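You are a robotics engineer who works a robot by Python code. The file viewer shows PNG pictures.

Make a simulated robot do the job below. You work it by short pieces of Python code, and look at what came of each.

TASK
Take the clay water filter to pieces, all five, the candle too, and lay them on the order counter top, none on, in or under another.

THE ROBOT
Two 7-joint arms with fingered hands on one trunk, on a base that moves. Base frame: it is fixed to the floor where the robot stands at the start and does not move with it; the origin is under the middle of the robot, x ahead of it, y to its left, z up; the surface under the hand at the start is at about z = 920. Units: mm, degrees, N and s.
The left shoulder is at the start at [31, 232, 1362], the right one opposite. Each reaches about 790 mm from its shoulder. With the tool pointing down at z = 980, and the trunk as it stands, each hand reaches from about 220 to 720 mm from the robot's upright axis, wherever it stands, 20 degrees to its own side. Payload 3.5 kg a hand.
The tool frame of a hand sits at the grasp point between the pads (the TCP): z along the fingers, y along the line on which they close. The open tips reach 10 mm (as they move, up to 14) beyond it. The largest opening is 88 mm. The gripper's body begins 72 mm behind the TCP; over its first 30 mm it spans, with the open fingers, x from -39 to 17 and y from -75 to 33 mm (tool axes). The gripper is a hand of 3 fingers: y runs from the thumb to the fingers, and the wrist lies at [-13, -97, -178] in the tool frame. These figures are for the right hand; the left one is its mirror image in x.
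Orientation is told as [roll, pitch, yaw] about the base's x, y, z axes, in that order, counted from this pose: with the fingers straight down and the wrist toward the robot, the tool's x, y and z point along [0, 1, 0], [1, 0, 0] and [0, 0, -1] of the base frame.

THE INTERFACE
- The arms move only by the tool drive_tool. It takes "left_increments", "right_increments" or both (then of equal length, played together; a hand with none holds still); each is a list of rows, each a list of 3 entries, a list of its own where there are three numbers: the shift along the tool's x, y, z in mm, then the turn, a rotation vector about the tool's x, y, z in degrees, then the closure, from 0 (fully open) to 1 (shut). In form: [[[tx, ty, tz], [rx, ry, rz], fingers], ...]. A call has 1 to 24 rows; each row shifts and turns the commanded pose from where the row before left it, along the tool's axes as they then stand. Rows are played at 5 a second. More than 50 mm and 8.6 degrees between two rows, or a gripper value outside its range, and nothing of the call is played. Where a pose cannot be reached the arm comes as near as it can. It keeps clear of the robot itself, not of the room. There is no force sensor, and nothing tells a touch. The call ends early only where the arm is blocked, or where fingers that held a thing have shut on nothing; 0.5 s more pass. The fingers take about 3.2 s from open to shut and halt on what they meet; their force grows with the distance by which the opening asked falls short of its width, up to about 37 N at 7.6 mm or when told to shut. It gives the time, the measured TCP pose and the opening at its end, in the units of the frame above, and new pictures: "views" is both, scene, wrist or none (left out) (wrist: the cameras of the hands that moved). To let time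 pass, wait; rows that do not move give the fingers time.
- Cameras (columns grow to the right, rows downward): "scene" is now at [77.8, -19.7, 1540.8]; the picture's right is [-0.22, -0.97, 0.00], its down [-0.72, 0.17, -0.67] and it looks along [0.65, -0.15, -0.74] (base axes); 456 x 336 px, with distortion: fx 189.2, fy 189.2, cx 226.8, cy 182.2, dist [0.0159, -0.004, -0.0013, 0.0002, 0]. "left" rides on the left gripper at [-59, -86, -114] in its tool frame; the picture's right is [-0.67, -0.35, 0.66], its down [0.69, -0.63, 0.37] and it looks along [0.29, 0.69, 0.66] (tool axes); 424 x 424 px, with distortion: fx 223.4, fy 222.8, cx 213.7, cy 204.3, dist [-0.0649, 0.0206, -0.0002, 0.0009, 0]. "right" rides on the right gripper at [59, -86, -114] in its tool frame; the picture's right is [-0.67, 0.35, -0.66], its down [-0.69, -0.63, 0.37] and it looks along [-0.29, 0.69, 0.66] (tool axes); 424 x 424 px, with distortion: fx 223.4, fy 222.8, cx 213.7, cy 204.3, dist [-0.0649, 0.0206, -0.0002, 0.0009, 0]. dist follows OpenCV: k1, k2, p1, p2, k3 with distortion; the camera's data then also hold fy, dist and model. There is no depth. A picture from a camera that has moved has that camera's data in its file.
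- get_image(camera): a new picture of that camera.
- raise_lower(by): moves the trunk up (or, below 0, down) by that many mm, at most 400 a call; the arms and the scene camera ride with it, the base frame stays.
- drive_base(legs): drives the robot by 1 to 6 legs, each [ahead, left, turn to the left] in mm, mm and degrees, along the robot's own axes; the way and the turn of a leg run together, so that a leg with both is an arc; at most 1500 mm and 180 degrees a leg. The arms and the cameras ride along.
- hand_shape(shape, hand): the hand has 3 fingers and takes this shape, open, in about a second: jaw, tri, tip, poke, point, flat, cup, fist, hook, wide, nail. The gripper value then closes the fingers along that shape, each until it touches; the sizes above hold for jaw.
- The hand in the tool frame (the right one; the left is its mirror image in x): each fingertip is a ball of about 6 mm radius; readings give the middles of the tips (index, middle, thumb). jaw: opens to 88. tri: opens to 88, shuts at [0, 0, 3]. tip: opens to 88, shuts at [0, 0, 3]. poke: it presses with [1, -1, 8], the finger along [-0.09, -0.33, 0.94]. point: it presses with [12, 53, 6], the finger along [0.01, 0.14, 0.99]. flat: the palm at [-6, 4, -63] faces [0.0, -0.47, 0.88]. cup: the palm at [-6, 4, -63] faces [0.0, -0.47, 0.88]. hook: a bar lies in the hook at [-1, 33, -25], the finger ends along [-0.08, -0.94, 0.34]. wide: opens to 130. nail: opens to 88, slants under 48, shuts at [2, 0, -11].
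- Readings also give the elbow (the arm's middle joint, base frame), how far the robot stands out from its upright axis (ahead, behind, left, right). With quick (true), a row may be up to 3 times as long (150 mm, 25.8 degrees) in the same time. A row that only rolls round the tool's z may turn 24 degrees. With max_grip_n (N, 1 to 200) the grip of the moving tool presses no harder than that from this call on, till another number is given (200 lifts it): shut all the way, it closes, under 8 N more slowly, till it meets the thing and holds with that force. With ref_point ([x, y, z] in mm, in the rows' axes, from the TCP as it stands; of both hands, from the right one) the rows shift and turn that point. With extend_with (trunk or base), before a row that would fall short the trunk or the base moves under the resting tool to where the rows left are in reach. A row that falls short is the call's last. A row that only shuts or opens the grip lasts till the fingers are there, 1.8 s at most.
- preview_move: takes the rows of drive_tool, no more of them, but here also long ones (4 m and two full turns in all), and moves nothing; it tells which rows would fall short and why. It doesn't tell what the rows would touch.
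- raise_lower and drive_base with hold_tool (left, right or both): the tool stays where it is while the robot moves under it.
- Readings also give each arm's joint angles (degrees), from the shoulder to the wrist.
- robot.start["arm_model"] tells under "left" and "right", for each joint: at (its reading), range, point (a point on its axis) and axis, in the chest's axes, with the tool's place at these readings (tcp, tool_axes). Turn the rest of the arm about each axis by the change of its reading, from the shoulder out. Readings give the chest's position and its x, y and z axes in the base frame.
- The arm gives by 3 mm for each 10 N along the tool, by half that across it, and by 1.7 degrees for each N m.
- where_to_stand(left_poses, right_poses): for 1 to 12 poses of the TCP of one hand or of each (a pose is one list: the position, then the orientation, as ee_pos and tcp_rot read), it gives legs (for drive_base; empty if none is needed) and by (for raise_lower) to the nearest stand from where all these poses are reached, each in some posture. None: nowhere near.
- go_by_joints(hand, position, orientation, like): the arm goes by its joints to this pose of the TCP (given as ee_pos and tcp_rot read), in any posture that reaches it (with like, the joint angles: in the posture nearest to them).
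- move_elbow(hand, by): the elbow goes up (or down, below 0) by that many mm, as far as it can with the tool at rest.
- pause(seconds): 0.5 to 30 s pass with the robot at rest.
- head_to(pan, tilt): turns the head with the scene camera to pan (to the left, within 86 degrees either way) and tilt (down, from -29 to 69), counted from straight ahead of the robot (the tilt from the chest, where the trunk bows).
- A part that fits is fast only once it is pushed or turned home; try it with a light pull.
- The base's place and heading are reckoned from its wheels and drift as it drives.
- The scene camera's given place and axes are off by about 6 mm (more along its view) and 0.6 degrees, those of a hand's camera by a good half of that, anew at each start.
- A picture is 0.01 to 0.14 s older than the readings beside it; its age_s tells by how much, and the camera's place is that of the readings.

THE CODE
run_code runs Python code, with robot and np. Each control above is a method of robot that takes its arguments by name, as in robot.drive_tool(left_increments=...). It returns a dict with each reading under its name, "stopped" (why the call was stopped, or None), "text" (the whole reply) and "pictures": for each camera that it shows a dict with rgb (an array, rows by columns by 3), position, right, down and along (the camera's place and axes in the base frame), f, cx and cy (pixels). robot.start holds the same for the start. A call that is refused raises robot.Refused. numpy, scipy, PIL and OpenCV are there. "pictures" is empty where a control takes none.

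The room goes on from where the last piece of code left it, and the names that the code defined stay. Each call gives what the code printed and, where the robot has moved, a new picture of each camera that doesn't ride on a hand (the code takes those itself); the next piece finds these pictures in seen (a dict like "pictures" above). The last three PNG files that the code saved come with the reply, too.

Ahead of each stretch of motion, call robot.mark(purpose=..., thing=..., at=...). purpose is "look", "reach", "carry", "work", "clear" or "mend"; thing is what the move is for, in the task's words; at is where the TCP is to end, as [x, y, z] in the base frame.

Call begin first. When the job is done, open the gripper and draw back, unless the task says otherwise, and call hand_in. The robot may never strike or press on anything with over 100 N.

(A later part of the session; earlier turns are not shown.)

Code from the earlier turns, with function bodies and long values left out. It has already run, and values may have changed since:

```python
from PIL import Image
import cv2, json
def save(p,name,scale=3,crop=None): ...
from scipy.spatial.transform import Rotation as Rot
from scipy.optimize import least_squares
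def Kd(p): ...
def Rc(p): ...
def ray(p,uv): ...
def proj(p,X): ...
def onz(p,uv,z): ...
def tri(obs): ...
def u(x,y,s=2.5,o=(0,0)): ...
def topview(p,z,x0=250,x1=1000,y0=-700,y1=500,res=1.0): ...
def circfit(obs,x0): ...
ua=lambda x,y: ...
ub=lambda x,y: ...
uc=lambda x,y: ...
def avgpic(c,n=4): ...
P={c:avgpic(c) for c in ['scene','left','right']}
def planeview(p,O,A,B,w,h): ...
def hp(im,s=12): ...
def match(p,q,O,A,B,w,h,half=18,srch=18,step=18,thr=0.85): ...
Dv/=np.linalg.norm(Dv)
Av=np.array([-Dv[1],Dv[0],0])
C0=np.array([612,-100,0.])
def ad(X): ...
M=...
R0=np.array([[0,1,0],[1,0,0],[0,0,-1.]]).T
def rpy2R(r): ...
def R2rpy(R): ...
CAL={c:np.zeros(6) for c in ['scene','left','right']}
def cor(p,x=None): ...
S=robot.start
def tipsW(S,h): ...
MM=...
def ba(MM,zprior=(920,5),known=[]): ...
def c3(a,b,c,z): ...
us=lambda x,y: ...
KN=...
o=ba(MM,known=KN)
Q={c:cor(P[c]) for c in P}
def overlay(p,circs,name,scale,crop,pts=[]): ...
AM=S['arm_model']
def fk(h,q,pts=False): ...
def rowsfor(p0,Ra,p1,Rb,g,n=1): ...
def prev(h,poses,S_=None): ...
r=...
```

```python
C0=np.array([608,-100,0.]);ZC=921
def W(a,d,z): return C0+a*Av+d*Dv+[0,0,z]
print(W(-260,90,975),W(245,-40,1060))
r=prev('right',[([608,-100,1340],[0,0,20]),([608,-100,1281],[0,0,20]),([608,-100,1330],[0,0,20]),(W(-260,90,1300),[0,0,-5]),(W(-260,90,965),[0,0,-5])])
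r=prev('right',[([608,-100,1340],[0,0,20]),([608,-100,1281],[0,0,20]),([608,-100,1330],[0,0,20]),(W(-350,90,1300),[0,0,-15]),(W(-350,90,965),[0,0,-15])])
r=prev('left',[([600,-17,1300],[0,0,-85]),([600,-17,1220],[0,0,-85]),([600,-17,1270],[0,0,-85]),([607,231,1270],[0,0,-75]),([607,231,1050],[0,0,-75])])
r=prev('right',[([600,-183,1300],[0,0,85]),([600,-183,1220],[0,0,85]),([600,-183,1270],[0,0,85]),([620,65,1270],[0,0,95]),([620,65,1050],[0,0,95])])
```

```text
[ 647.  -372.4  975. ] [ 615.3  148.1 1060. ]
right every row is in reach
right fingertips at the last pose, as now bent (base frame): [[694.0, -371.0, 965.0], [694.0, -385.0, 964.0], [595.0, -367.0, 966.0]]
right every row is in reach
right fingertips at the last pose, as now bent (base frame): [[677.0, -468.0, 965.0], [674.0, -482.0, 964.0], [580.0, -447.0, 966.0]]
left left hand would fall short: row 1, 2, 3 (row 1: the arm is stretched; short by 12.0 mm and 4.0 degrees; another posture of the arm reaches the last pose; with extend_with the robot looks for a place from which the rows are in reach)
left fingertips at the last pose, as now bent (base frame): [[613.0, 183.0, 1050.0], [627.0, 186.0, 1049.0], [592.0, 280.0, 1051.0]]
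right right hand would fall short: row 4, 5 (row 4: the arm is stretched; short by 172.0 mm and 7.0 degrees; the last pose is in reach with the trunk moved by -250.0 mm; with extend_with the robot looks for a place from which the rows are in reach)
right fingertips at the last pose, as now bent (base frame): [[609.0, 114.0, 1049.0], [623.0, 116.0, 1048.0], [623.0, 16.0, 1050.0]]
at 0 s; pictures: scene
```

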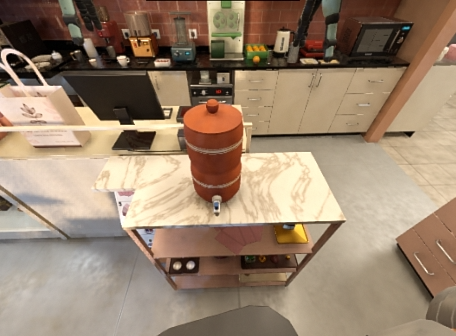

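```python
for z in (150,250,350): print(z,onz(Q['scene'],u(660,765),z),onz(Q['scene'],u(430,815),z))
print(onz(Q['scene'],u(440,724),0),onz(Q['scene'],u(715,714),0))
def RR(yaw,lean=0,leandir=0,roll=0):
    # lean>0: fingers point ahead (toward heading leandir); roll: about tool x, >0 fingers toward tool y
    ax=np.array([np.sin(np.radians(leandir)),-np.cos(np.radians(leandir)),0])
    return Rot.from_rotvec(ax*np.radians(lean)).as_matrix()@rpy2R([0,-roll,yaw])
for lean in (25,35):
    print('lean',lean)
    Rl=RR(-90,lean);Rr=RR(90,lean)
    r=prev('left',[([590,-17,1300],Rl),([608,-17,1222],Rl),([608,-17,1260],Rl),([605,231,1260],Rl),([605,231,1055],Rl)])
    r=prev('right',[([590,-183,1300],Rr),([608,-183,1222],Rr),([608,-183,1260],Rr),([605,65,1260],Rr),([605,65,1055],Rr)])
```

```text
150 [ 258.2 -291.3  150. ] [288.9 266.2 150. ]
250 [ 246.  -271.9  250. ] [274.5 245.4 250. ]
350 [ 233.8 -252.4  350. ] [260.1 224.6 350. ]
[516.9 261.8  -0. ] [ 358.5 -522.     0. ]
lean 25
left every row is in reach
left fingertips at the last pose, as now bent (base frame): [[600.0, 183.0, 1053.0], [613.0, 182.0, 1058.0], [604.0, 282.0, 1056.0]]
right every row is in reach
right fingertips at the last pose, as now bent (base frame): [[600.0, 115.0, 1052.0], [613.0, 116.0, 1057.0], [604.0, 16.0, 1055.0]]
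lean 35
left every row is in reach
left fingertips at the last pose, as now bent (base frame): [[600.0, 183.0, 1053.0], [612.0, 182.0, 1060.0], [604.0, 282.0, 1056.0]]
right every row is in reach
right fingertips at the last pose, as now bent (base frame): [[600.0, 115.0, 1052.0], [612.0, 116.0, 1059.0], [604.0, 16.0, 1055.0]]
at 0 s; pictures: scene
```

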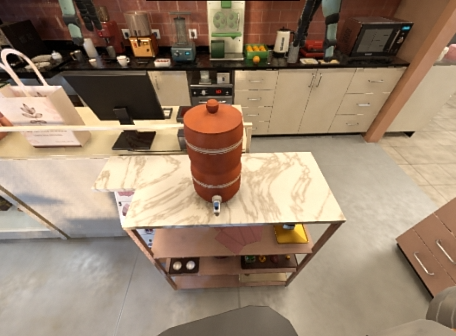

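```python
from scipy.spatial.transform import Slerp
CMD={h:[np.array(S[h+'_ee_pos']),rpy2R(S[h+'_tcp_rot']),0.0] for h in ['left','right']}
def G(gap,full=88.): return float(np.clip(1-gap/full,0,1))
def dense(h,wps,blend):
    ps=[CMD[h][0]]+[np.array(w[0],float) for w in wps];Rs=[CMD[h][1]];gs=[CMD[h][2]]
    for w in wps:
        Rs.append(w[1] if len(w)>1 and w[1] is not None else Rs[-1]);gs.append(w[2] if len(w)>2 else gs[-1])
    L=[max(np.linalg.norm(ps[i+1]-ps[i]),5.6*np.degrees(Rot.from_matrix(Rs[i].T@Rs[i+1]).magnitude()),1e-3) for i in range(len(wps))]
    s=np.r_[0,np.cumsum(L)];sl=Slerp(s,Rot.from_matrix(np.array(Rs)));ps=np.array(ps)
    lin=lambda t:np.array([np.interp(t,s,ps[:,k]) for k in range(3)])
    def f(t):
        t=min(t,s[-1]);p=lin(t)
        for i in range(1,len(s)-1):
            b=min(blend,L[i-1]/2,L[i]/2)
            if abs(t-s[i])<b:
                w=(t-s[i]+b)/(2*b);p=(1-w)**2*lin(s[i]-b)+2*w*(1-w)*ps[i]+w*w*lin(s[i]+b)
        return p,sl(t).as_matrix(),float(np.interp(t,s,gs))
    return f,s[-1]
def profile(L,v):
    for n in range(1,200):
        w=np.ones(n)
        if n>=3: w[0]=w[-1]=.5
        if n>=7: w[0]=w[-1]=.35;w[1]=w[-2]=.75
        if L/w.sum()<=v: return np.cumsum(w)/w.sum()
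def torows(h,poses):
    p,R,_=CMD[h];rows=[]
    for pp,Rb,g in poses:
        rows.append([[float(x) for x in R.T@(pp-p)],[float(x) for x in np.degrees(Rot.from_matrix(R.T@Rb).as_rotvec())],float(g)]);p,R=pp,Rb
    return rows
def rep(r,hs=('left','right')):
    print('t',r['time'],'stopped',r['stopped'],'chest',r.get('chest position'))
    for h in hs:
        e=np.array(r[h+'_ee_pos'])-CMD[h][0];er=np.degrees(Rot.from_matrix(rpy2R(r[h+'_tcp_rot'])@CMD[h][1].T).as_rotvec())
        print(' ',h,r[h+'_ee_pos'],r[h+'_tcp_rot'],'gap',r[h+'_finger_gap'],'err',e,er,'\n    tips',r[h+'_fingertips'],'q',r[h+'_joint angles'],'elbow',r[h+'_elbow'])
    extra=[k for k in r if k not in S0keys]
    if extra: print({k:r[k] for k in extra})
S0keys=set(robot.start.keys())
def play(poses,dry=False,**kw):
    global S
    n=len(next(iter(poses.values())))
    if dry:
        st=int(np.ceil(n/24));print(n,robot.preview_move(**{h+'_increments':torows(h,poses[h][::-1][::st][::-1]) for h in poses})['text']);return
    for i in range(0,n,24):
        S=robot.drive_tool(**{h+'_increments':torows(h,poses[h][i:i+24]) for h in poses},**kw)
        for h in poses: CMD[h]=list(poses[h][i:i+24][-1])
        if S['stopped']:
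            rep(S,poses.keys());print(S['text'][:600])
            for h in poses: CMD[h][0]=np.array(S[h+'_ee_pos']);CMD[h][1]=rpy2R(S[h+'_tcp_rot'])
            raise RuntimeError('stopped')
    rep(S,poses.keys());return S
def move(left=None,right=None,v=42,blend=40,dry=False,**kw):
    D={h:dense(h,w,blend) for h,w in (('left',left),('right',right)) if w}
    pr=profile(max(d[1] for d in D.values()),v)
    return play({h:[d[0](t*d[1]) for t in pr] for h,d in D.items()},dry,**kw)
def grip(left=None,right=None,n=1,**kw):
    return play({h:[(CMD[h][0],CMD[h][1],g)]*n for h,g in (('left',left),('right',right)) if g is not None},**kw)
def pic(c,n=3):
    p=avgpic(c,n);q=cor(p);q['raw']=p;return q
robot.mark(purpose='reach',thing='lid of the clay water filter',at=[608,-100,1282])
move(right=[([585,-112,1375],RR(20),G(66)),([608,-100,1335],RR(20),G(64))])
p1=pic('right');overlay(p1,[(608,-100,1291,18.3),(608,-100,1250,87)],'a.png',2.5,(0,0,424,424),tipsW(S,'right'))
```

```text
t 2.7 stopped None chest [-24.4, -0.4, 1335.5]
  right [607.6, -99.2, 1336.3] [0.1, 0.1, 20.0] gap 65.0 err [-0.4  0.8  1.3] [ 0.1  0.1 -0. ] 
    tips [[5.0, 37.9, 3.7], [-8.8, 38.3, 2.6], [-0.3, -37.9, 3.0]] q [89.2, 38.4, -47.5, 67.9, 99.0, -99.1, 55.0] elbow [321.2, -314.1, 1392.7]
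{"right joints allow a turn about the tool's z of": [80.0, -50.0]}
at 3 s; pictures: scene, a.png
```

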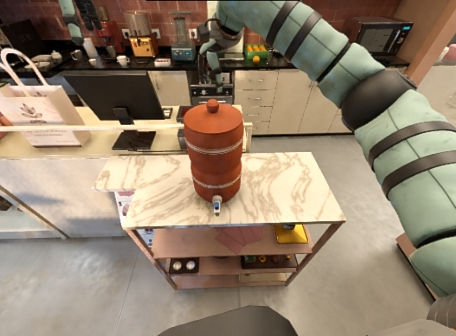

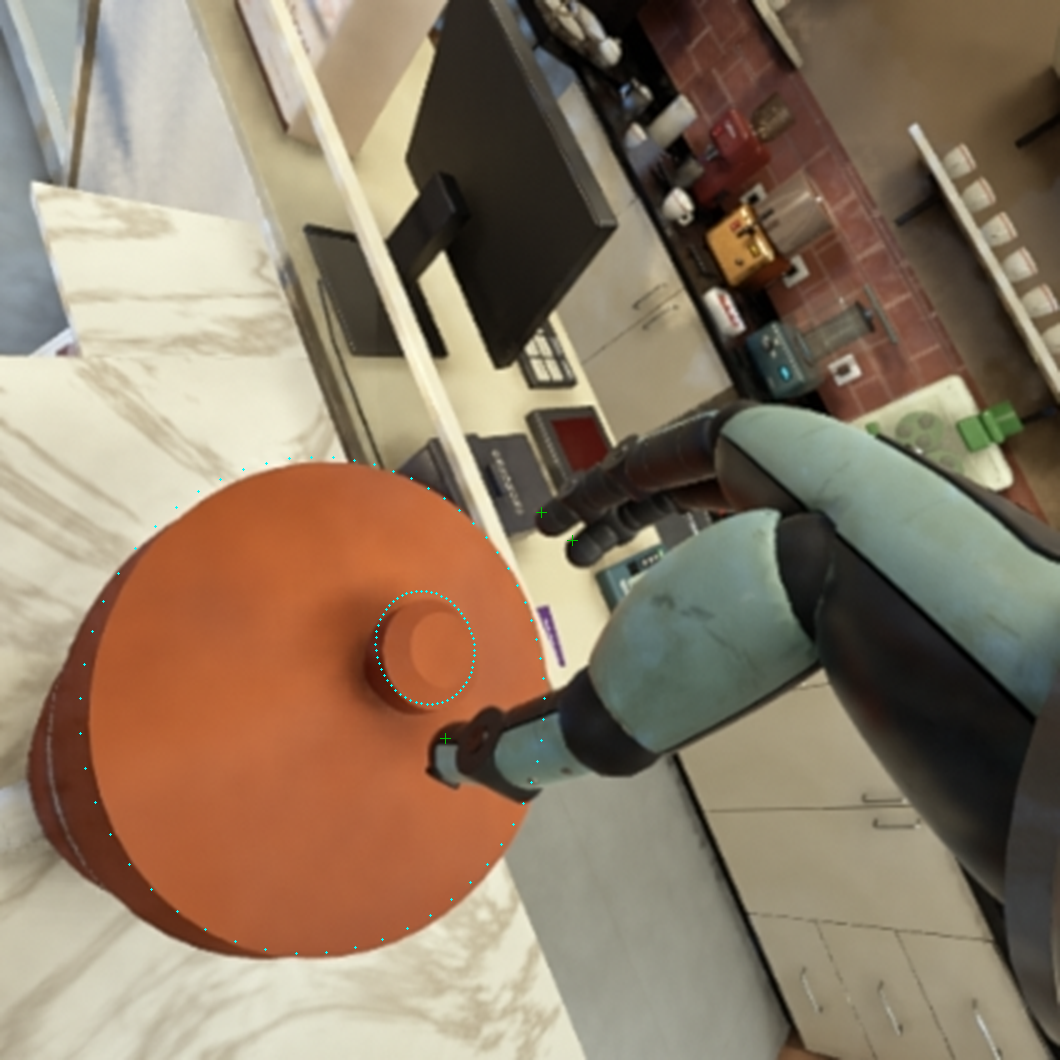

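```python
def addmatches(p,q,far=True):
    out=[]
    m=match(cor(p),cor(q),[1000,500,921],[0,-2,0],[-2,0,0],600,375,srch=8,thr=0.8)
    m=[k for k in m if -450<ad(k[2])[0]<500 and -150<ad(k[2])[1]<185 and (ad(k[2])[0]<310 or ad(k[2])[1]>40)]
    out+=[(p,q,k[0],k[1],True) for k in m];f=[]
    if far:
        f=match(cor(p),cor(q),C0+Dv*1750+Av*1500+[0,0,1600],-Av*6,[0,0,-6],500,260,half=12,srch=20,step=20,thr=0.88)
        out+=[(p,q,k[0],k[1],False) for k in f]
    print(len(m),len(f));return out
for c in P: MM+=addmatches(P[c],p1['raw'])
KN+=[(p1['raw'],np.array(u(551,518)),tipsW(S,'right')[0],1.0),(p1['raw'],np.array(u(584,550)),tipsW(S,'right')[1],1.0)]
kt=u(443,648)
MM+=[(P['scene'],p1['raw'],ua(420,90),kt,False),(P['left'],p1['raw'],ub(477,280),kt,False),(P['right'],p1['raw'],uc(650,270),kt,False)]
KN+=[(P['left'],np.array(u(510,488)),tipsW(robot.start,'left')[0],1.5),(P['left'],np.array(u(478,516)),tipsW(robot.start,'left')[1],1.0)]
o=ba(MM,known=KN);print(np.round(o.x,2).tolist(),np.std(o.fun))
for i,c in enumerate(['scene','left','right']): CAL[c]=o.x[6*i:6*i+6]
Q={c:cor(P[c]) for c in P};q1=cor(p1['raw'])
print('knob',tri([(Q['scene'],ua(420,90)),(Q['left'],ub(477,280)),(Q['right'],uc(650,270)),(q1,kt)]))
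print(circfit([(Q['scene'],[ua(*q) for q in [(188,230),(240,304),(330,338),(420,346),(540,328),(620,285),(658,220)]]),
 (Q['left'],[ub(*q) for q in [(158,500),(190,610),(300,685),(460,712),(620,694),(790,615),(220,320)]]),
 (q1,[u(*q) for q in [(330,462),(90,720),(125,585),(140,870),(310,956),(470,890),(220,492)]])],[608,-100,1240,95]))
overlay(q1,[(608,-100,1291,18.3),(608,-100,1250,87)],'a.png',6,(130,170,290,340),tipsW(S,'right'))
```

```text
5 7
7 11
0 8
[-1.41, -5.13, 14.16, -0.4, 0.06, -0.44, 1.27, -0.02, 1.93, 0.38, -0.29, 0.1, -2.99, -0.8, -0.98, -0.13, -0.26, 0.01, 927.43] 0.6866821979483668
knob (array([ 604.9,  -98.9, 1299.6]), [1.4, 0.2, 1.6, 0.7])
(array([ 606.2,  -98.9, 1252.3,   86.2]), np.float64(0.8472796067207401))
at 3 s; pictures: a.png
```

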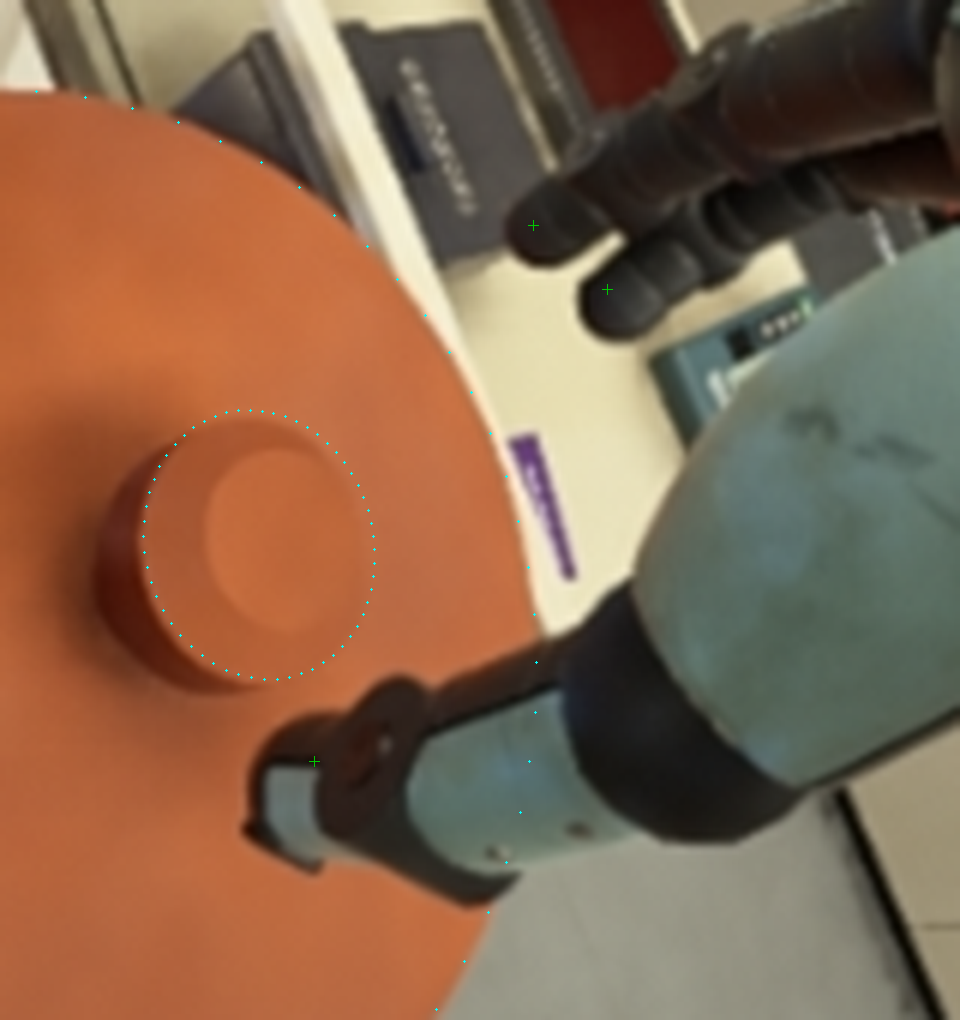

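```python
move(right=[([606.3,-99.3,1282],RR(20),G(58))],v=28)
grip(right=1.0,n=2,max_grip_n=22)
p2=pic('right');save(p2,'a.png',2)
pl=pic('left');save(pl,'b.png',5,(270,50,424,220))
```

```text
t 3.6 stopped None chest [-24.2, -0.9, 1335.5]
  right [605.4, -97.9, 1284.4] [0.1, 0.0, 20.0] gap 58.0 err [-0.9  1.4  2.4] [ 0.1  0.  -0. ] 
    tips [[5.2, 34.1, 4.1], [-10.2, 34.1, 3.1], [-0.5, -33.9, 2.7]] q [82.9, 39.1, -48.7, 74.1, 93.8, -94.3, 56.5] elbow [321.3, -328.6, 1364.3]
{"right joints allow a turn about the tool's z of": [90.0, -60.0]}
t 6.2 stopped None chest [-24.4, -0.0, 1335.5]
  right [605.5, -97.3, 1283.7] [0.1, 0.1, 19.9] gap 27.7 err [-0.8  2.   1.7] [ 0.1  0.1 -0.1] 
    tips [[6.3, 19.5, 3.0], [-9.1, 22.1, 2.8], [0.8, -20.0, 1.7]] q [82.9, 39.1, -48.7, 74.1, 93.8, -94.3, 56.5] elbow [321.3, -328.6, 1364.3]
{"right joints allow a turn about the tool's z of": [90.0, -60.0]}
at 6 s; pictures: scene, a.png, b.png
```

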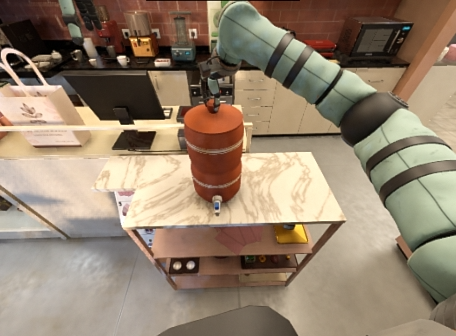

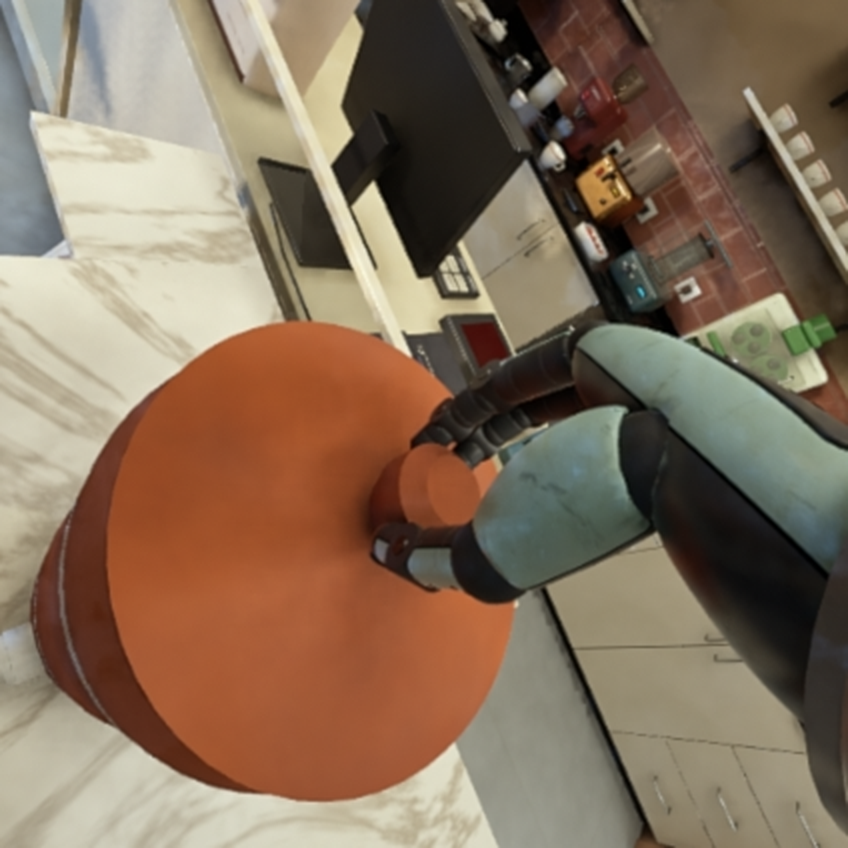

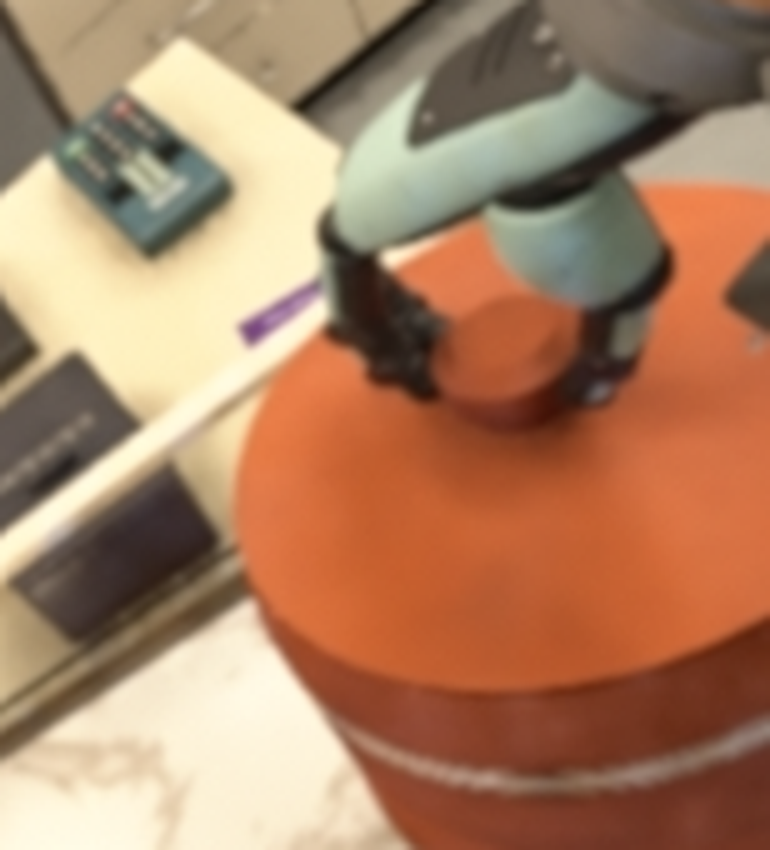

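```python
LID=W(-340,80,0);print(LID)
robot.mark(purpose='carry',thing='lid of the clay water filter',at=[LID[0],LID[1],968])
move(right=[([606.3,-99.3,1330],RR(20))],v=16)
p2=pic('right');save(p2,'a.png',2)
pl=pic('scene');save(pl,'b.png',6,(160,50,290,180))
```

```text
[ 622. -449.    0.]
t 8.3 stopped None chest [-23.4, -0.6, 1335.2]
  right [605.0, -98.0, 1331.0] [0.2, 0.1, 20.0] gap 25.6 err [-1.3  1.3  1. ] [ 0.2  0.2 -0. ] 
    tips [[3.9, 19.7, 3.0], [-9.8, 22.2, 3.0], [0.3, -18.8, 1.7]] q [88.5, 39.0, -47.7, 69.9, 98.9, -99.1, 56.3] elbow [319.9, -319.2, 1390.4]
{"right joints allow a turn about the tool's z of": [80.0, -60.0]}
at 8 s; pictures: scene, a.png, b.png
```

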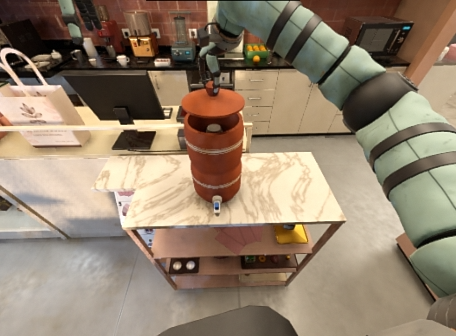

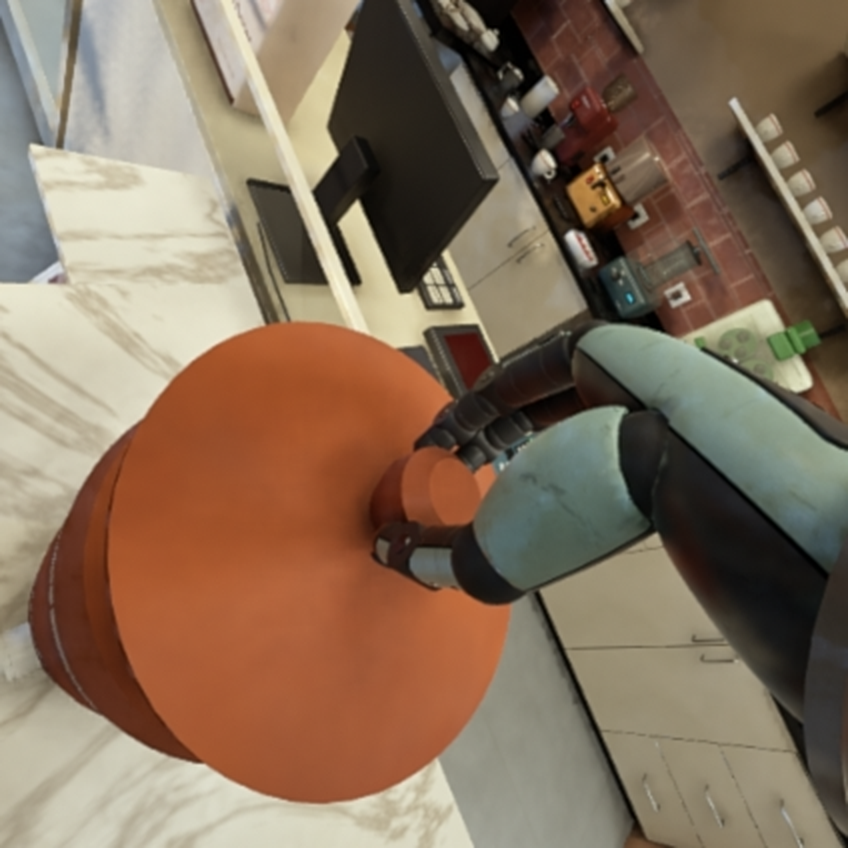

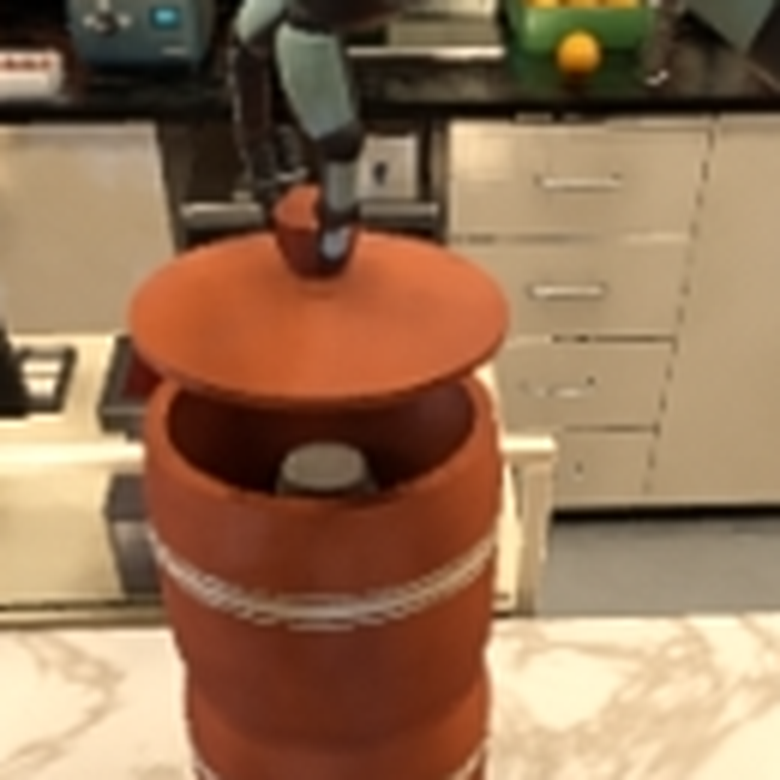

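```python
wp=[([612,-290,1325],RR(5)),([LID[0],LID[1],1170],RR(-12)),([LID[0],LID[1],985],RR(-12))]
move(right=wp,dry=True,blend=90)
move(right=wp,v=38,blend=90)
p2=pic('right');save(p2,'a.png',2)
pl=pic('left');save(pl,'b.png',6,(280,70,424,250))
ps=pic('scene');save(ps,'c.png',5,(160,80,360,240))
```

```text
17 every row is in reach
right fingertips at the last pose, as now bent (base frame): [[640.0, -449.0, 984.0], [640.0, -463.0, 984.0], [602.0, -444.0, 985.0]]
t 12.4 stopped None chest [-24.6, -1.5, 1333.6]
  right [620.4, -448.5, 985.5] [-0.2, 0.2, -11.7] gap 25.2 err [-1.6  0.5  0.5] [-0.2  0.2  0.3] 
    tips [[3.9, 19.7, 3.0], [-9.8, 22.2, 3.0], [-0.6, -19.0, 2.4]] q [48.5, 49.3, -44.4, 48.1, 70.3, -51.1, 33.4] elbow [237.7, -424.0, 1228.8]
{"right joints allow a turn about the tool's z of": [60.0, -20.0]}
at 12 s; pictures: scene, a.png, b.png, c.png
```

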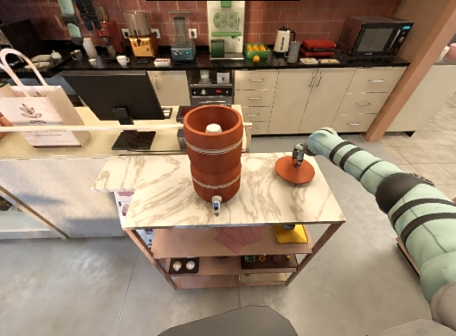

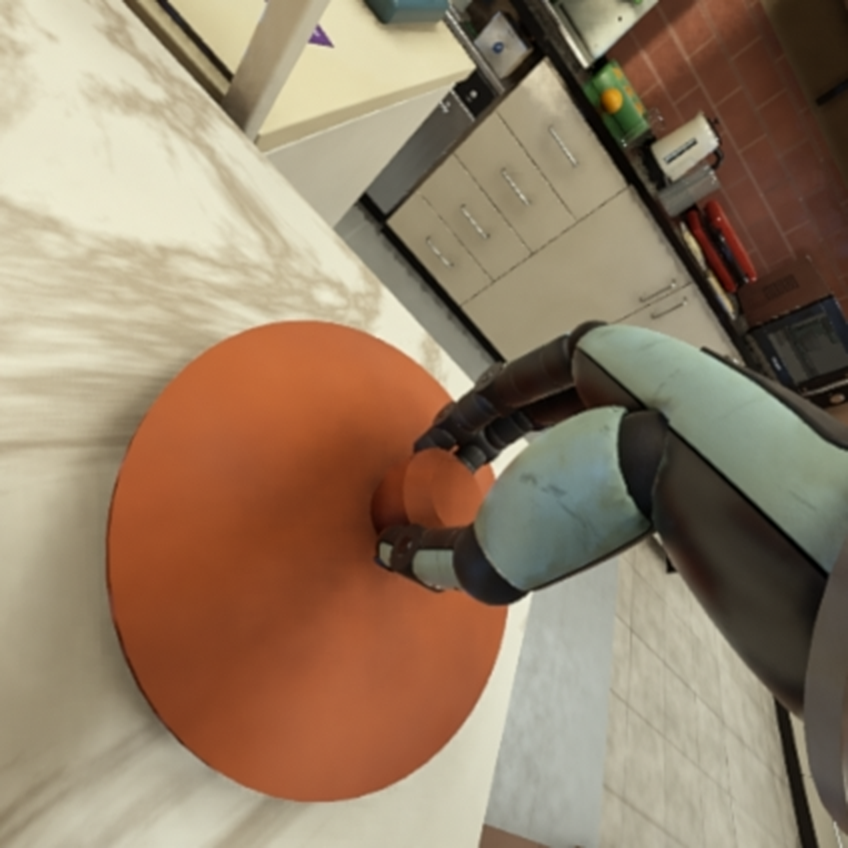

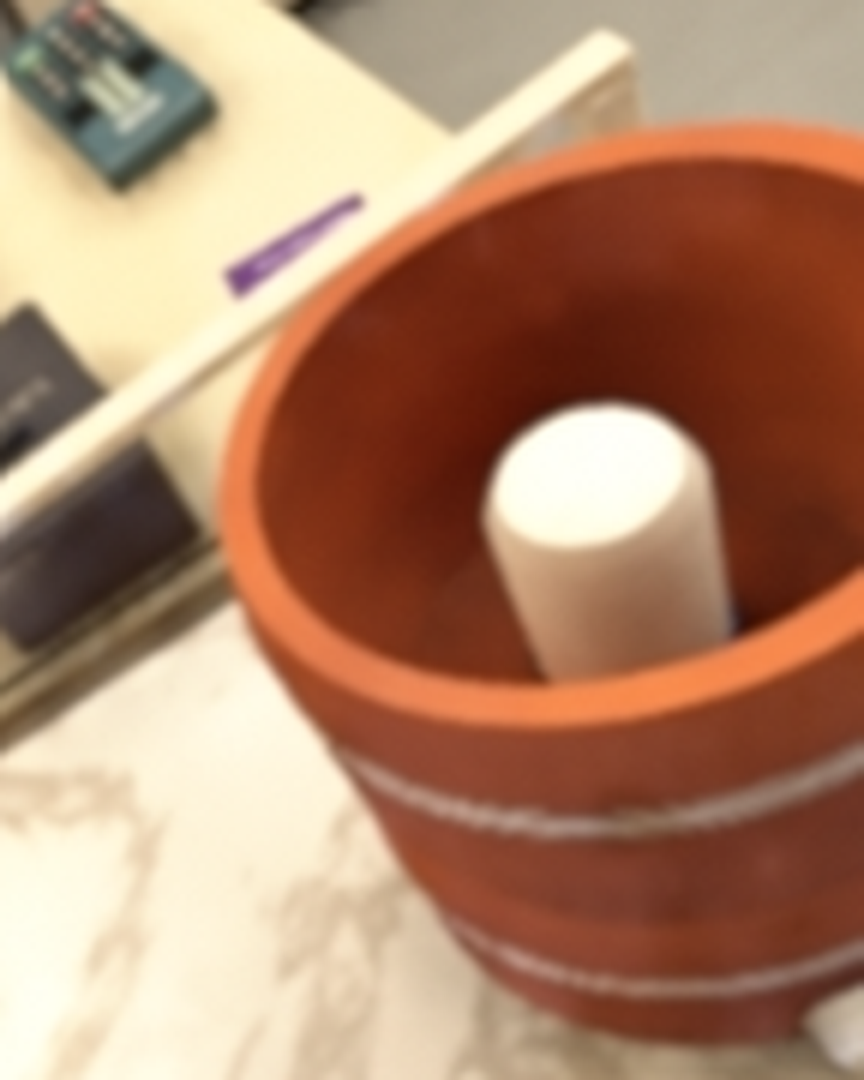

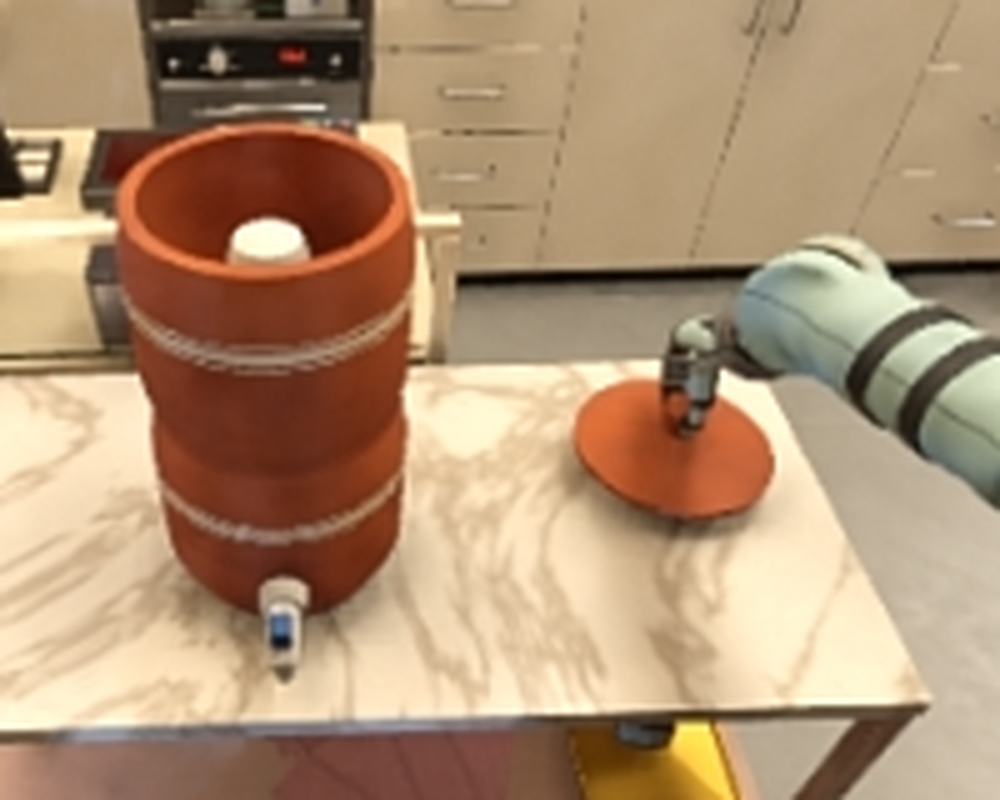

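```python
def addm2(p,q,z=921,half=14,thr=0.75):
    m=match(cor(p),cor(q),[1000,500,z],[0,-2,0],[-2,0,0],600,375,half=half,srch=8,step=10,thr=thr)
    m=[k for k in m if -450<ad(k[2])[0]<500 and -150<ad(k[2])[1]<190 and (ad(k[2])[0]<310 or ad(k[2])[1]>40)]
    print(len(m),[np.round(tri([(cor(p),k[0]),(cor(q),k[1])])[0][2],1).item() for k in m][:25])
    return [(p,q,k[0],k[1],True) for k in m]
pb=dict(p2['raw']);pb['rgb']=cv2.GaussianBlur(pb['rgb'],(0,0),1.8)
MM+=addm2(P['right'],pb);MM+=addm2(P['scene'],pb)
o=ba(MM,known=KN);print(np.round(o.x,2).tolist(),np.std(o.fun))
for i,c in enumerate(['scene','left','right']): CAL[c]=o.x[6*i:6*i+6]
Q={c:cor(P[c]) for c in P};q1=cor(p1['raw'])
print('knob',tri([(Q['scene'],ua(420,90)),(Q['left'],ub(477,280)),(Q['right'],uc(650,270)),(q1,kt)]))
ql,qs=cor(pl['raw']),cor(ps['raw'])
ul=lambda x,y:u(x,y,6,(280,70));u5=lambda x,y:u(x,y,5,(160,80))
def c2(a,b,z): return circfit([(ql,[ul(*q) for q in a]),(qs,[u5(*q) for q in b])],[608,-100,z,50])
print('outer',c2([(222,510),(265,635),(400,712),(540,727),(700,703),(850,632),(730,122),(480,170),(300,305)],[(118,205),(170,262),(265,280),(360,258),(410,195),(265,122),(170,142)],1245))
print('inner',c2([(257,490),(295,600),(410,668),(540,684),(700,655),(850,577),(710,157),(480,208),(320,330)],[(136,203),(180,250),(265,265),(350,246),(393,195),(265,135),(180,154)],1245))
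print('candle top',c2([(492,495),(560,547),(640,525),(686,460),(610,403),(530,432)],[(233,240),(268,260),(303,238),(268,217)],1215))
```

```text
5 [920.9, 920.3, 924.1, 917.3, 919.5]
7 [923.9, 923.4, 923.4, 927.4, 920.4, 923.2, 923.1]
[-1.74, -4.31, 13.2, -0.39, -0.01, -0.47, 0.42, -0.19, 2.9, 0.31, -0.33, 0.07, -1.94, -1.02, -0.45, -0.03, -0.32, 0.01, 922.45] 0.7397490515416094
knob (array([ 607.4,  -99.7, 1297.9]), [1.4, 0.5, 1.8, 1.0])
outer (array([ 609.9, -100.3, 1244. ,   88.5]), np.float64(1.4276603200748472))
inner (array([ 610.5, -100.6, 1242.4,   76.4]), np.float64(1.1193028182406208))
candle top (array([ 609.3, -100.3, 1213.8,   22.4]), np.float64(1.023056421046834))
at 12 s; pictures: none, as the robot has not moved
```

```python
def claymask(p):
    a=p['rgb'].astype(float);return (a[...,0]>1.6*a[...,1])&(a[...,0]>60)
def lidarea():
    m=claymask(robot.get_image(camera='right')['pictures']['right'])[150:410,40:270];return int(m.sum())
a0=lidarea();print(a0)
for z in (972,968,964,961):
    move(right=[([LID[0],LID[1],z],None)],v=7)
    a=lidarea();e=S['right_ee_pos'][2]-z;print(z,a,e)
    if e>1.8 or abs(a-a0)>0.008*a0: break
save(pic('right'),'a.png',2)
```

```text
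34914
t 14.0 stopped None chest [-24.6, -1.4, 1333.6]
  right [620.3, -448.4, 973.5] [-0.2, 0.2, -11.8] gap 25.4 err [-1.7  0.6  1.5] [-0.2  0.2  0.2] 
    tips [[3.9, 19.7, 3.0], [-9.8, 22.2, 3.0], [1.5, -18.4, 2.8]] q [48.5, 47.7, -44.5, 45.5, 69.8, -49.2, 31.8] elbow [241.8, -415.8, 1222.6]
{"right joints allow a turn about the tool's z of": [50.0, -20.0]}
972 35158 1.5
t 14.4 stopped None chest [-24.7, -1.5, 1333.6]
  right [621.6, -447.5, 969.5] [-0.2, 0.2, -11.8] gap 25.4 err [-0.4  1.5  1.5] [-0.2  0.2  0.2] 
    tips [[3.9, 19.7, 3.0], [-9.8, 22.2, 3.0], [1.5, -18.4, 2.8]] q [48.5, 47.2, -44.5, 44.6, 69.7, -48.6, 31.1] elbow [245.7, -413.1, 1221.6]
{"right joints allow a turn about the tool's z of": [50.0, -10.0]}
968 35082 1.5
t 15.0 stopped None chest [-25.8, -2.0, 1334.8]
  right [620.3, -447.3, 968.7] [-0.3, 0.0, -11.8] gap 25.5 err [-1.7  1.7  4.7] [-0.3  0.1  0.2] 
    tips [[3.9, 19.7, 3.0], [-9.8, 22.2, 3.0], [-0.1, -18.7, 1.7]] q [48.4, 47.0, -44.5, 44.2, 69.6, -48.2, 30.9] elbow [243.4, -415.6, 1223.2]
{"right joints allow a turn about the tool's z of": [50.0, -10.0]}
964 35018 4.7000000000000455
at 15 s; pictures: scene, a.png
```

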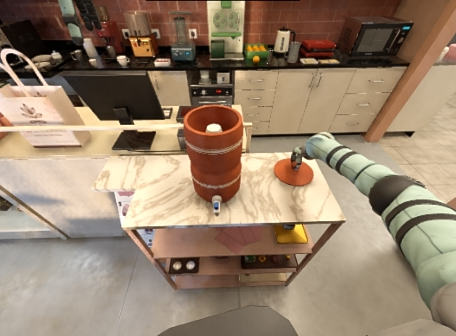

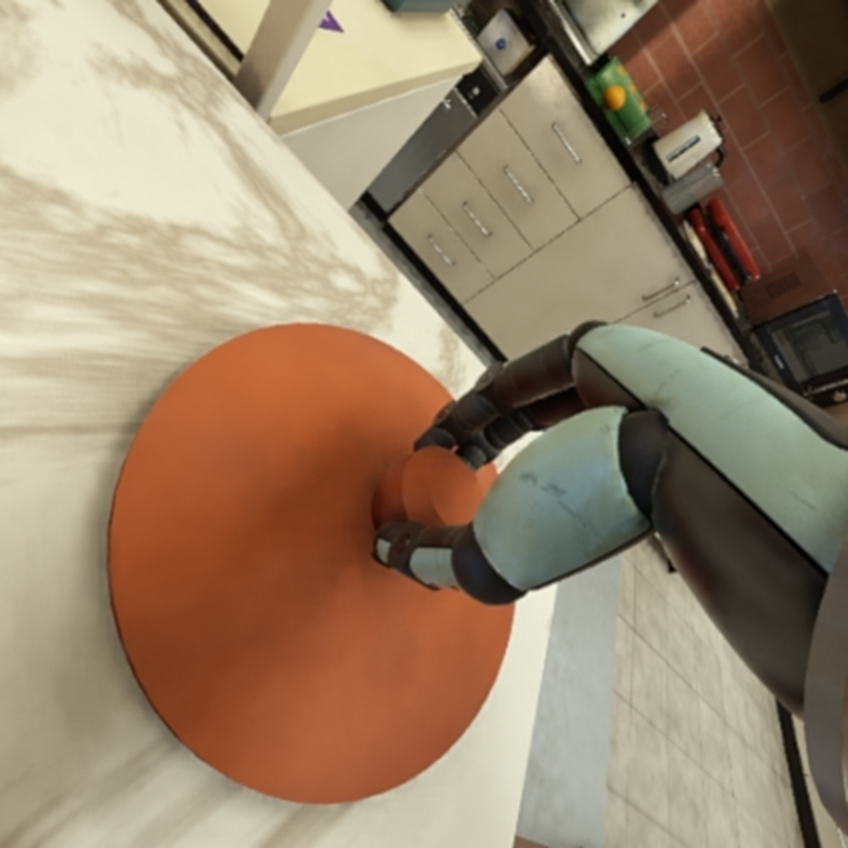

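```python
def RC(yaw,lean=20): return rpy2R([0,0,yaw])@Rot.from_euler('y',-lean,degrees=True).as_matrix()
print(RC(0))
def at(X,R,pt): return np.array(X,float)-R@np.array(pt,float)
CP=[-1,0,3]
r=prev('right',[([620,-440,1040],RR(-12)),([600,-290,1310],RC(-5,12)),([607,-100,1300],RC(0)),([607,-100,1198],RC(0))]+[([607,-100,1200],RC(y)) for y in (30,60,90,110,130,150)])
r=prev('right',[([620,-440,1040],RR(-12)),([600,-290,1310],RC(-25,12)),([607,-100,1300],RC(-30)),([607,-100,1198],RC(-30))]+[([607,-100,1200],RC(y)) for y in (0,30,60,90,110)]+[([607,-100,1400],RC(110))])
```

```text
[[ 0.   1.   0. ]
 [ 0.9  0.  -0.3]
 [-0.3  0.  -0.9]]
right right hand would fall short: row 9, 10 (row 9: the arm is stretched; short by 1.0 mm and 5.0 degrees; no clear posture reaches the last pose from here; it does with the base 100.0 mm ahead and 0.0 to the left; it does with the tool turned by [8.0, -28.0, -7.0] degrees about the base axes; with extend_with the robot looks for a place from which the rows are in reach)
right fingertips at the last pose, as now bent (base frame): [[589.0, -94.0, 1194.0], [594.0, -82.0, 1199.0], [625.0, -111.0, 1197.0]]
right right hand would fall short: row 10 (row 10: the arm is stretched; short by 26.0 mm and 0.0 degrees; no clear posture reaches the last pose from here; it does with the base 100.0 mm ahead and 0.0 to the left; it does with the tool turned by [10.0, -28.0, 0.0] degrees about the base axes; with extend_with the robot looks for a place from which the rows are in reach)
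right fingertips at the last pose, as now bent (base frame): [[598.0, -85.0, 1394.0], [610.0, -78.0, 1399.0], [615.0, -120.0, 1397.0]]
at 15 s; pictures: scene
```

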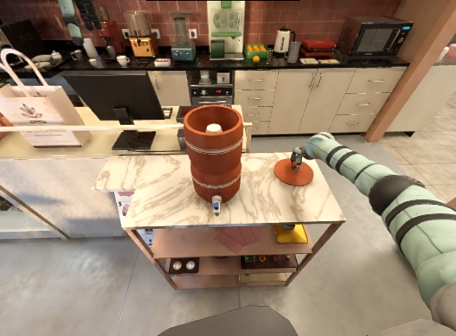

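```python
robot.mark(purpose='clear',thing='lid of the clay water filter',at=[LID[0],LID[1],1020])
grip(right=G(62),n=1)
robot.mark(purpose='reach',thing='candle',at=[607,-100,1198])
CY=-15
move(right=[([LID[0],LID[1],1050],None,G(72)),([595,-320,1315],RC(CY,12),G(74)),(at([607.5,-100,1315],RC(CY),CP),RC(CY)),(at([607.5,-100,1258],RC(CY),CP),RC(CY))],blend=60)
p3=pic('right');overlay(p3,[(608,-100,1244,87),(608,-100,1244,76),(608,-100,1214,22)],'a.png',2.5,(0,0,424,424),tipsW(S,'right'))
pl=pic('left');save(pl,'b.png',5,(250,30,424,250))
```

```text
t 16.4 stopped None chest [-26.1, -1.9, 1334.8]
  right [619.1, -447.9, 964.7] [-0.2, 0.0, -11.9] gap 63.7 err [-2.9  1.1  0.7] [-0.2  0.   0.1] 
    tips [[5.4, 37.0, 3.6], [-9.5, 37.3, 2.9], [0.0, -38.6, 3.1]] q [48.4, 46.6, -44.5, 43.5, 69.6, -47.8, 30.4] elbow [244.4, -413.5, 1223.8]
{"right joints allow a turn about the tool's z of": [50.0, -10.0]}
t 20.5 stopped None chest [-23.7, -0.1, 1335.2]
  right [606.7, -95.8, 1262.2] [-20.0, -0.1, -15.0] gap 74.5 err [-1.3  2.3  1.7] [-0.  -0.1  0. ] 
    tips [[5.0, 42.4, 4.6], [-10.0, 43.6, 4.3], [0.1, -44.0, 3.1]] q [92.6, 23.6, -62.4, 59.4, 89.7, -125.5, 98.0] elbow [332.3, -235.8, 1380.9]
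{"right joints allow a turn about the tool's z of": [40.0, -80.0]}
at 20 s; pictures: scene, a.png, b.png
```

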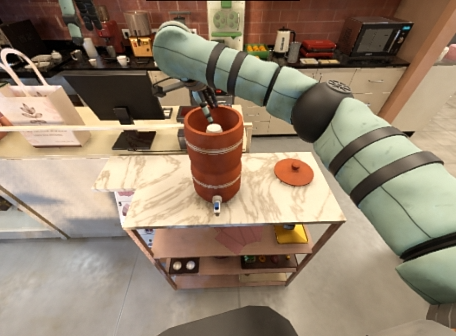

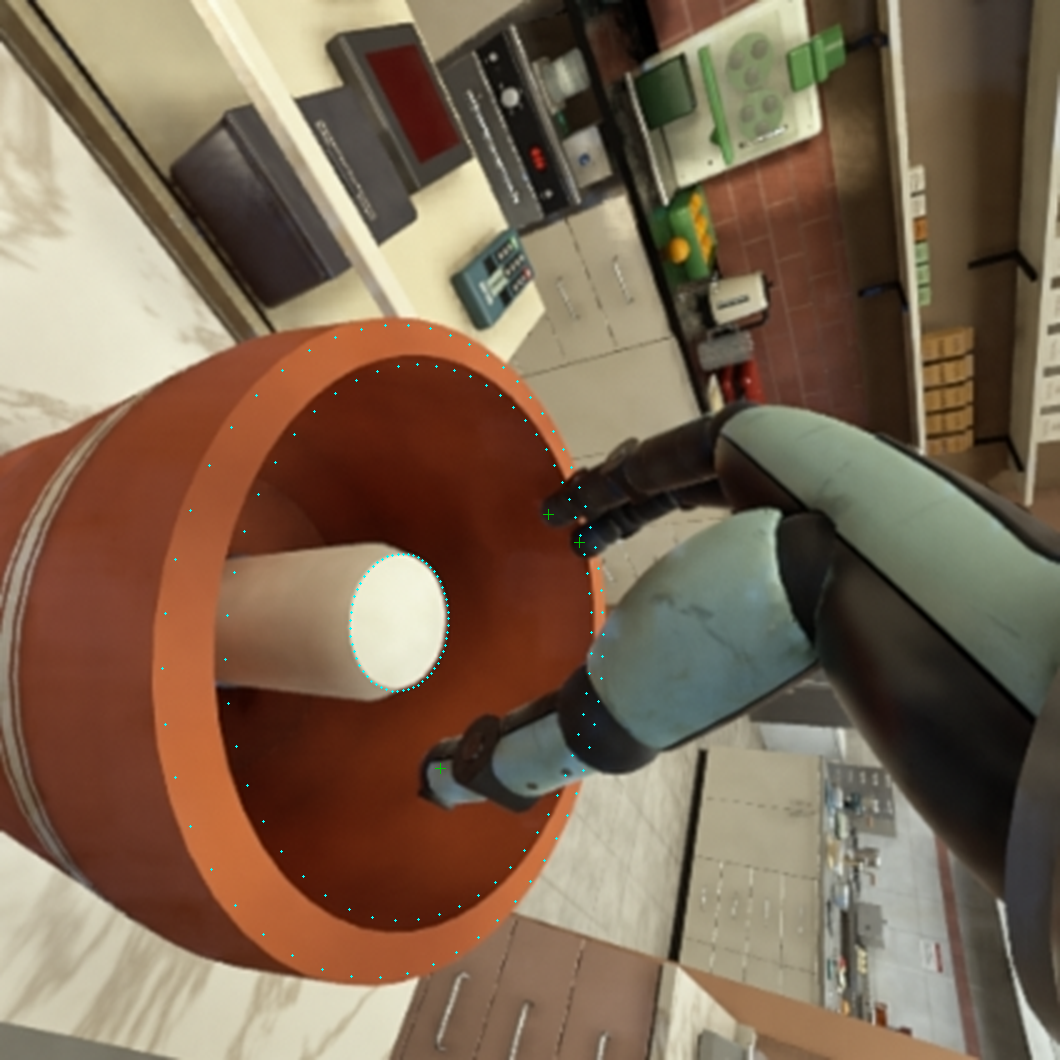

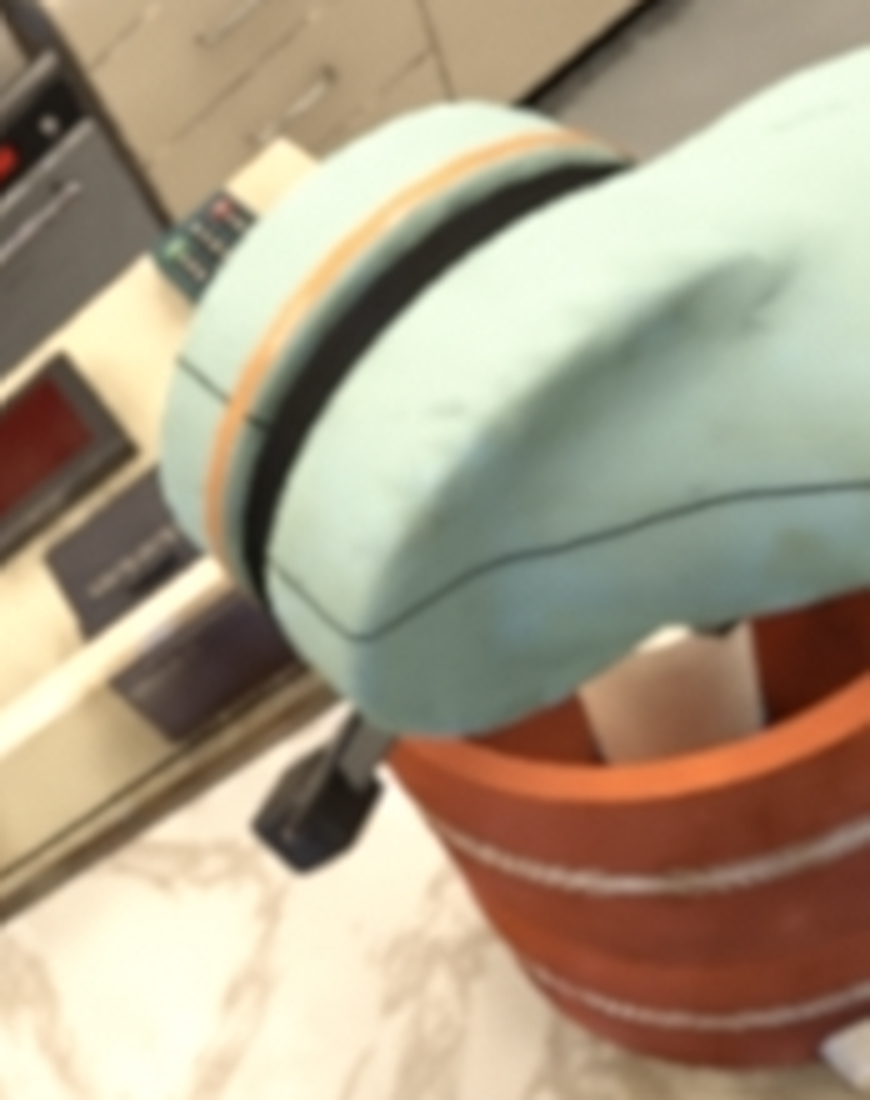

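```python
move(right=[(at([608.6,-101.5,1194],RC(CY),CP),RC(CY),G(70))],v=24)
grip(right=1.0,n=1,max_grip_n=35)
p4=pic('right');save(p4,'a.png',2.5);ps4=pic('scene');pl4=pic('left')
```

```text
t 22.5 stopped None chest [-23.8, 0.1, 1335.2]
  right [606.8, -99.1, 1199.4] [-20.0, 0.0, -15.0] gap 72.1 err [-2.3  0.5  2.9] [-0.  0.  0.] 
    tips [[5.5, 40.3, 1.6], [-8.2, 41.1, 4.1], [-0.2, -42.0, 3.1]] q [86.3, 23.3, -64.8, 62.1, 83.5, -119.7, 98.8] elbow [334.0, -243.2, 1347.4]
{"right joints allow a turn about the tool's z of": [40.0, -90.0]}
t 24.6 stopped None chest [-24.5, 1.4, 1335.5]
  right [606.4, -98.6, 1199.2] [-20.0, 0.0, -15.0] gap 37.1 err [-2.7  1.   2.7] [-0.  0.  0.] 
    tips [[4.5, 28.9, 3.0], [-11.5, 29.6, 3.6], [-0.5, -26.8, 2.6]] q [86.3, 23.3, -64.8, 62.1, 83.5, -119.7, 98.8] elbow [335.3, -243.7, 1345.2]
{"right joints allow a turn about the tool's z of": [40.0, -90.0]}
at 25 s; pictures: scene, a.png
```

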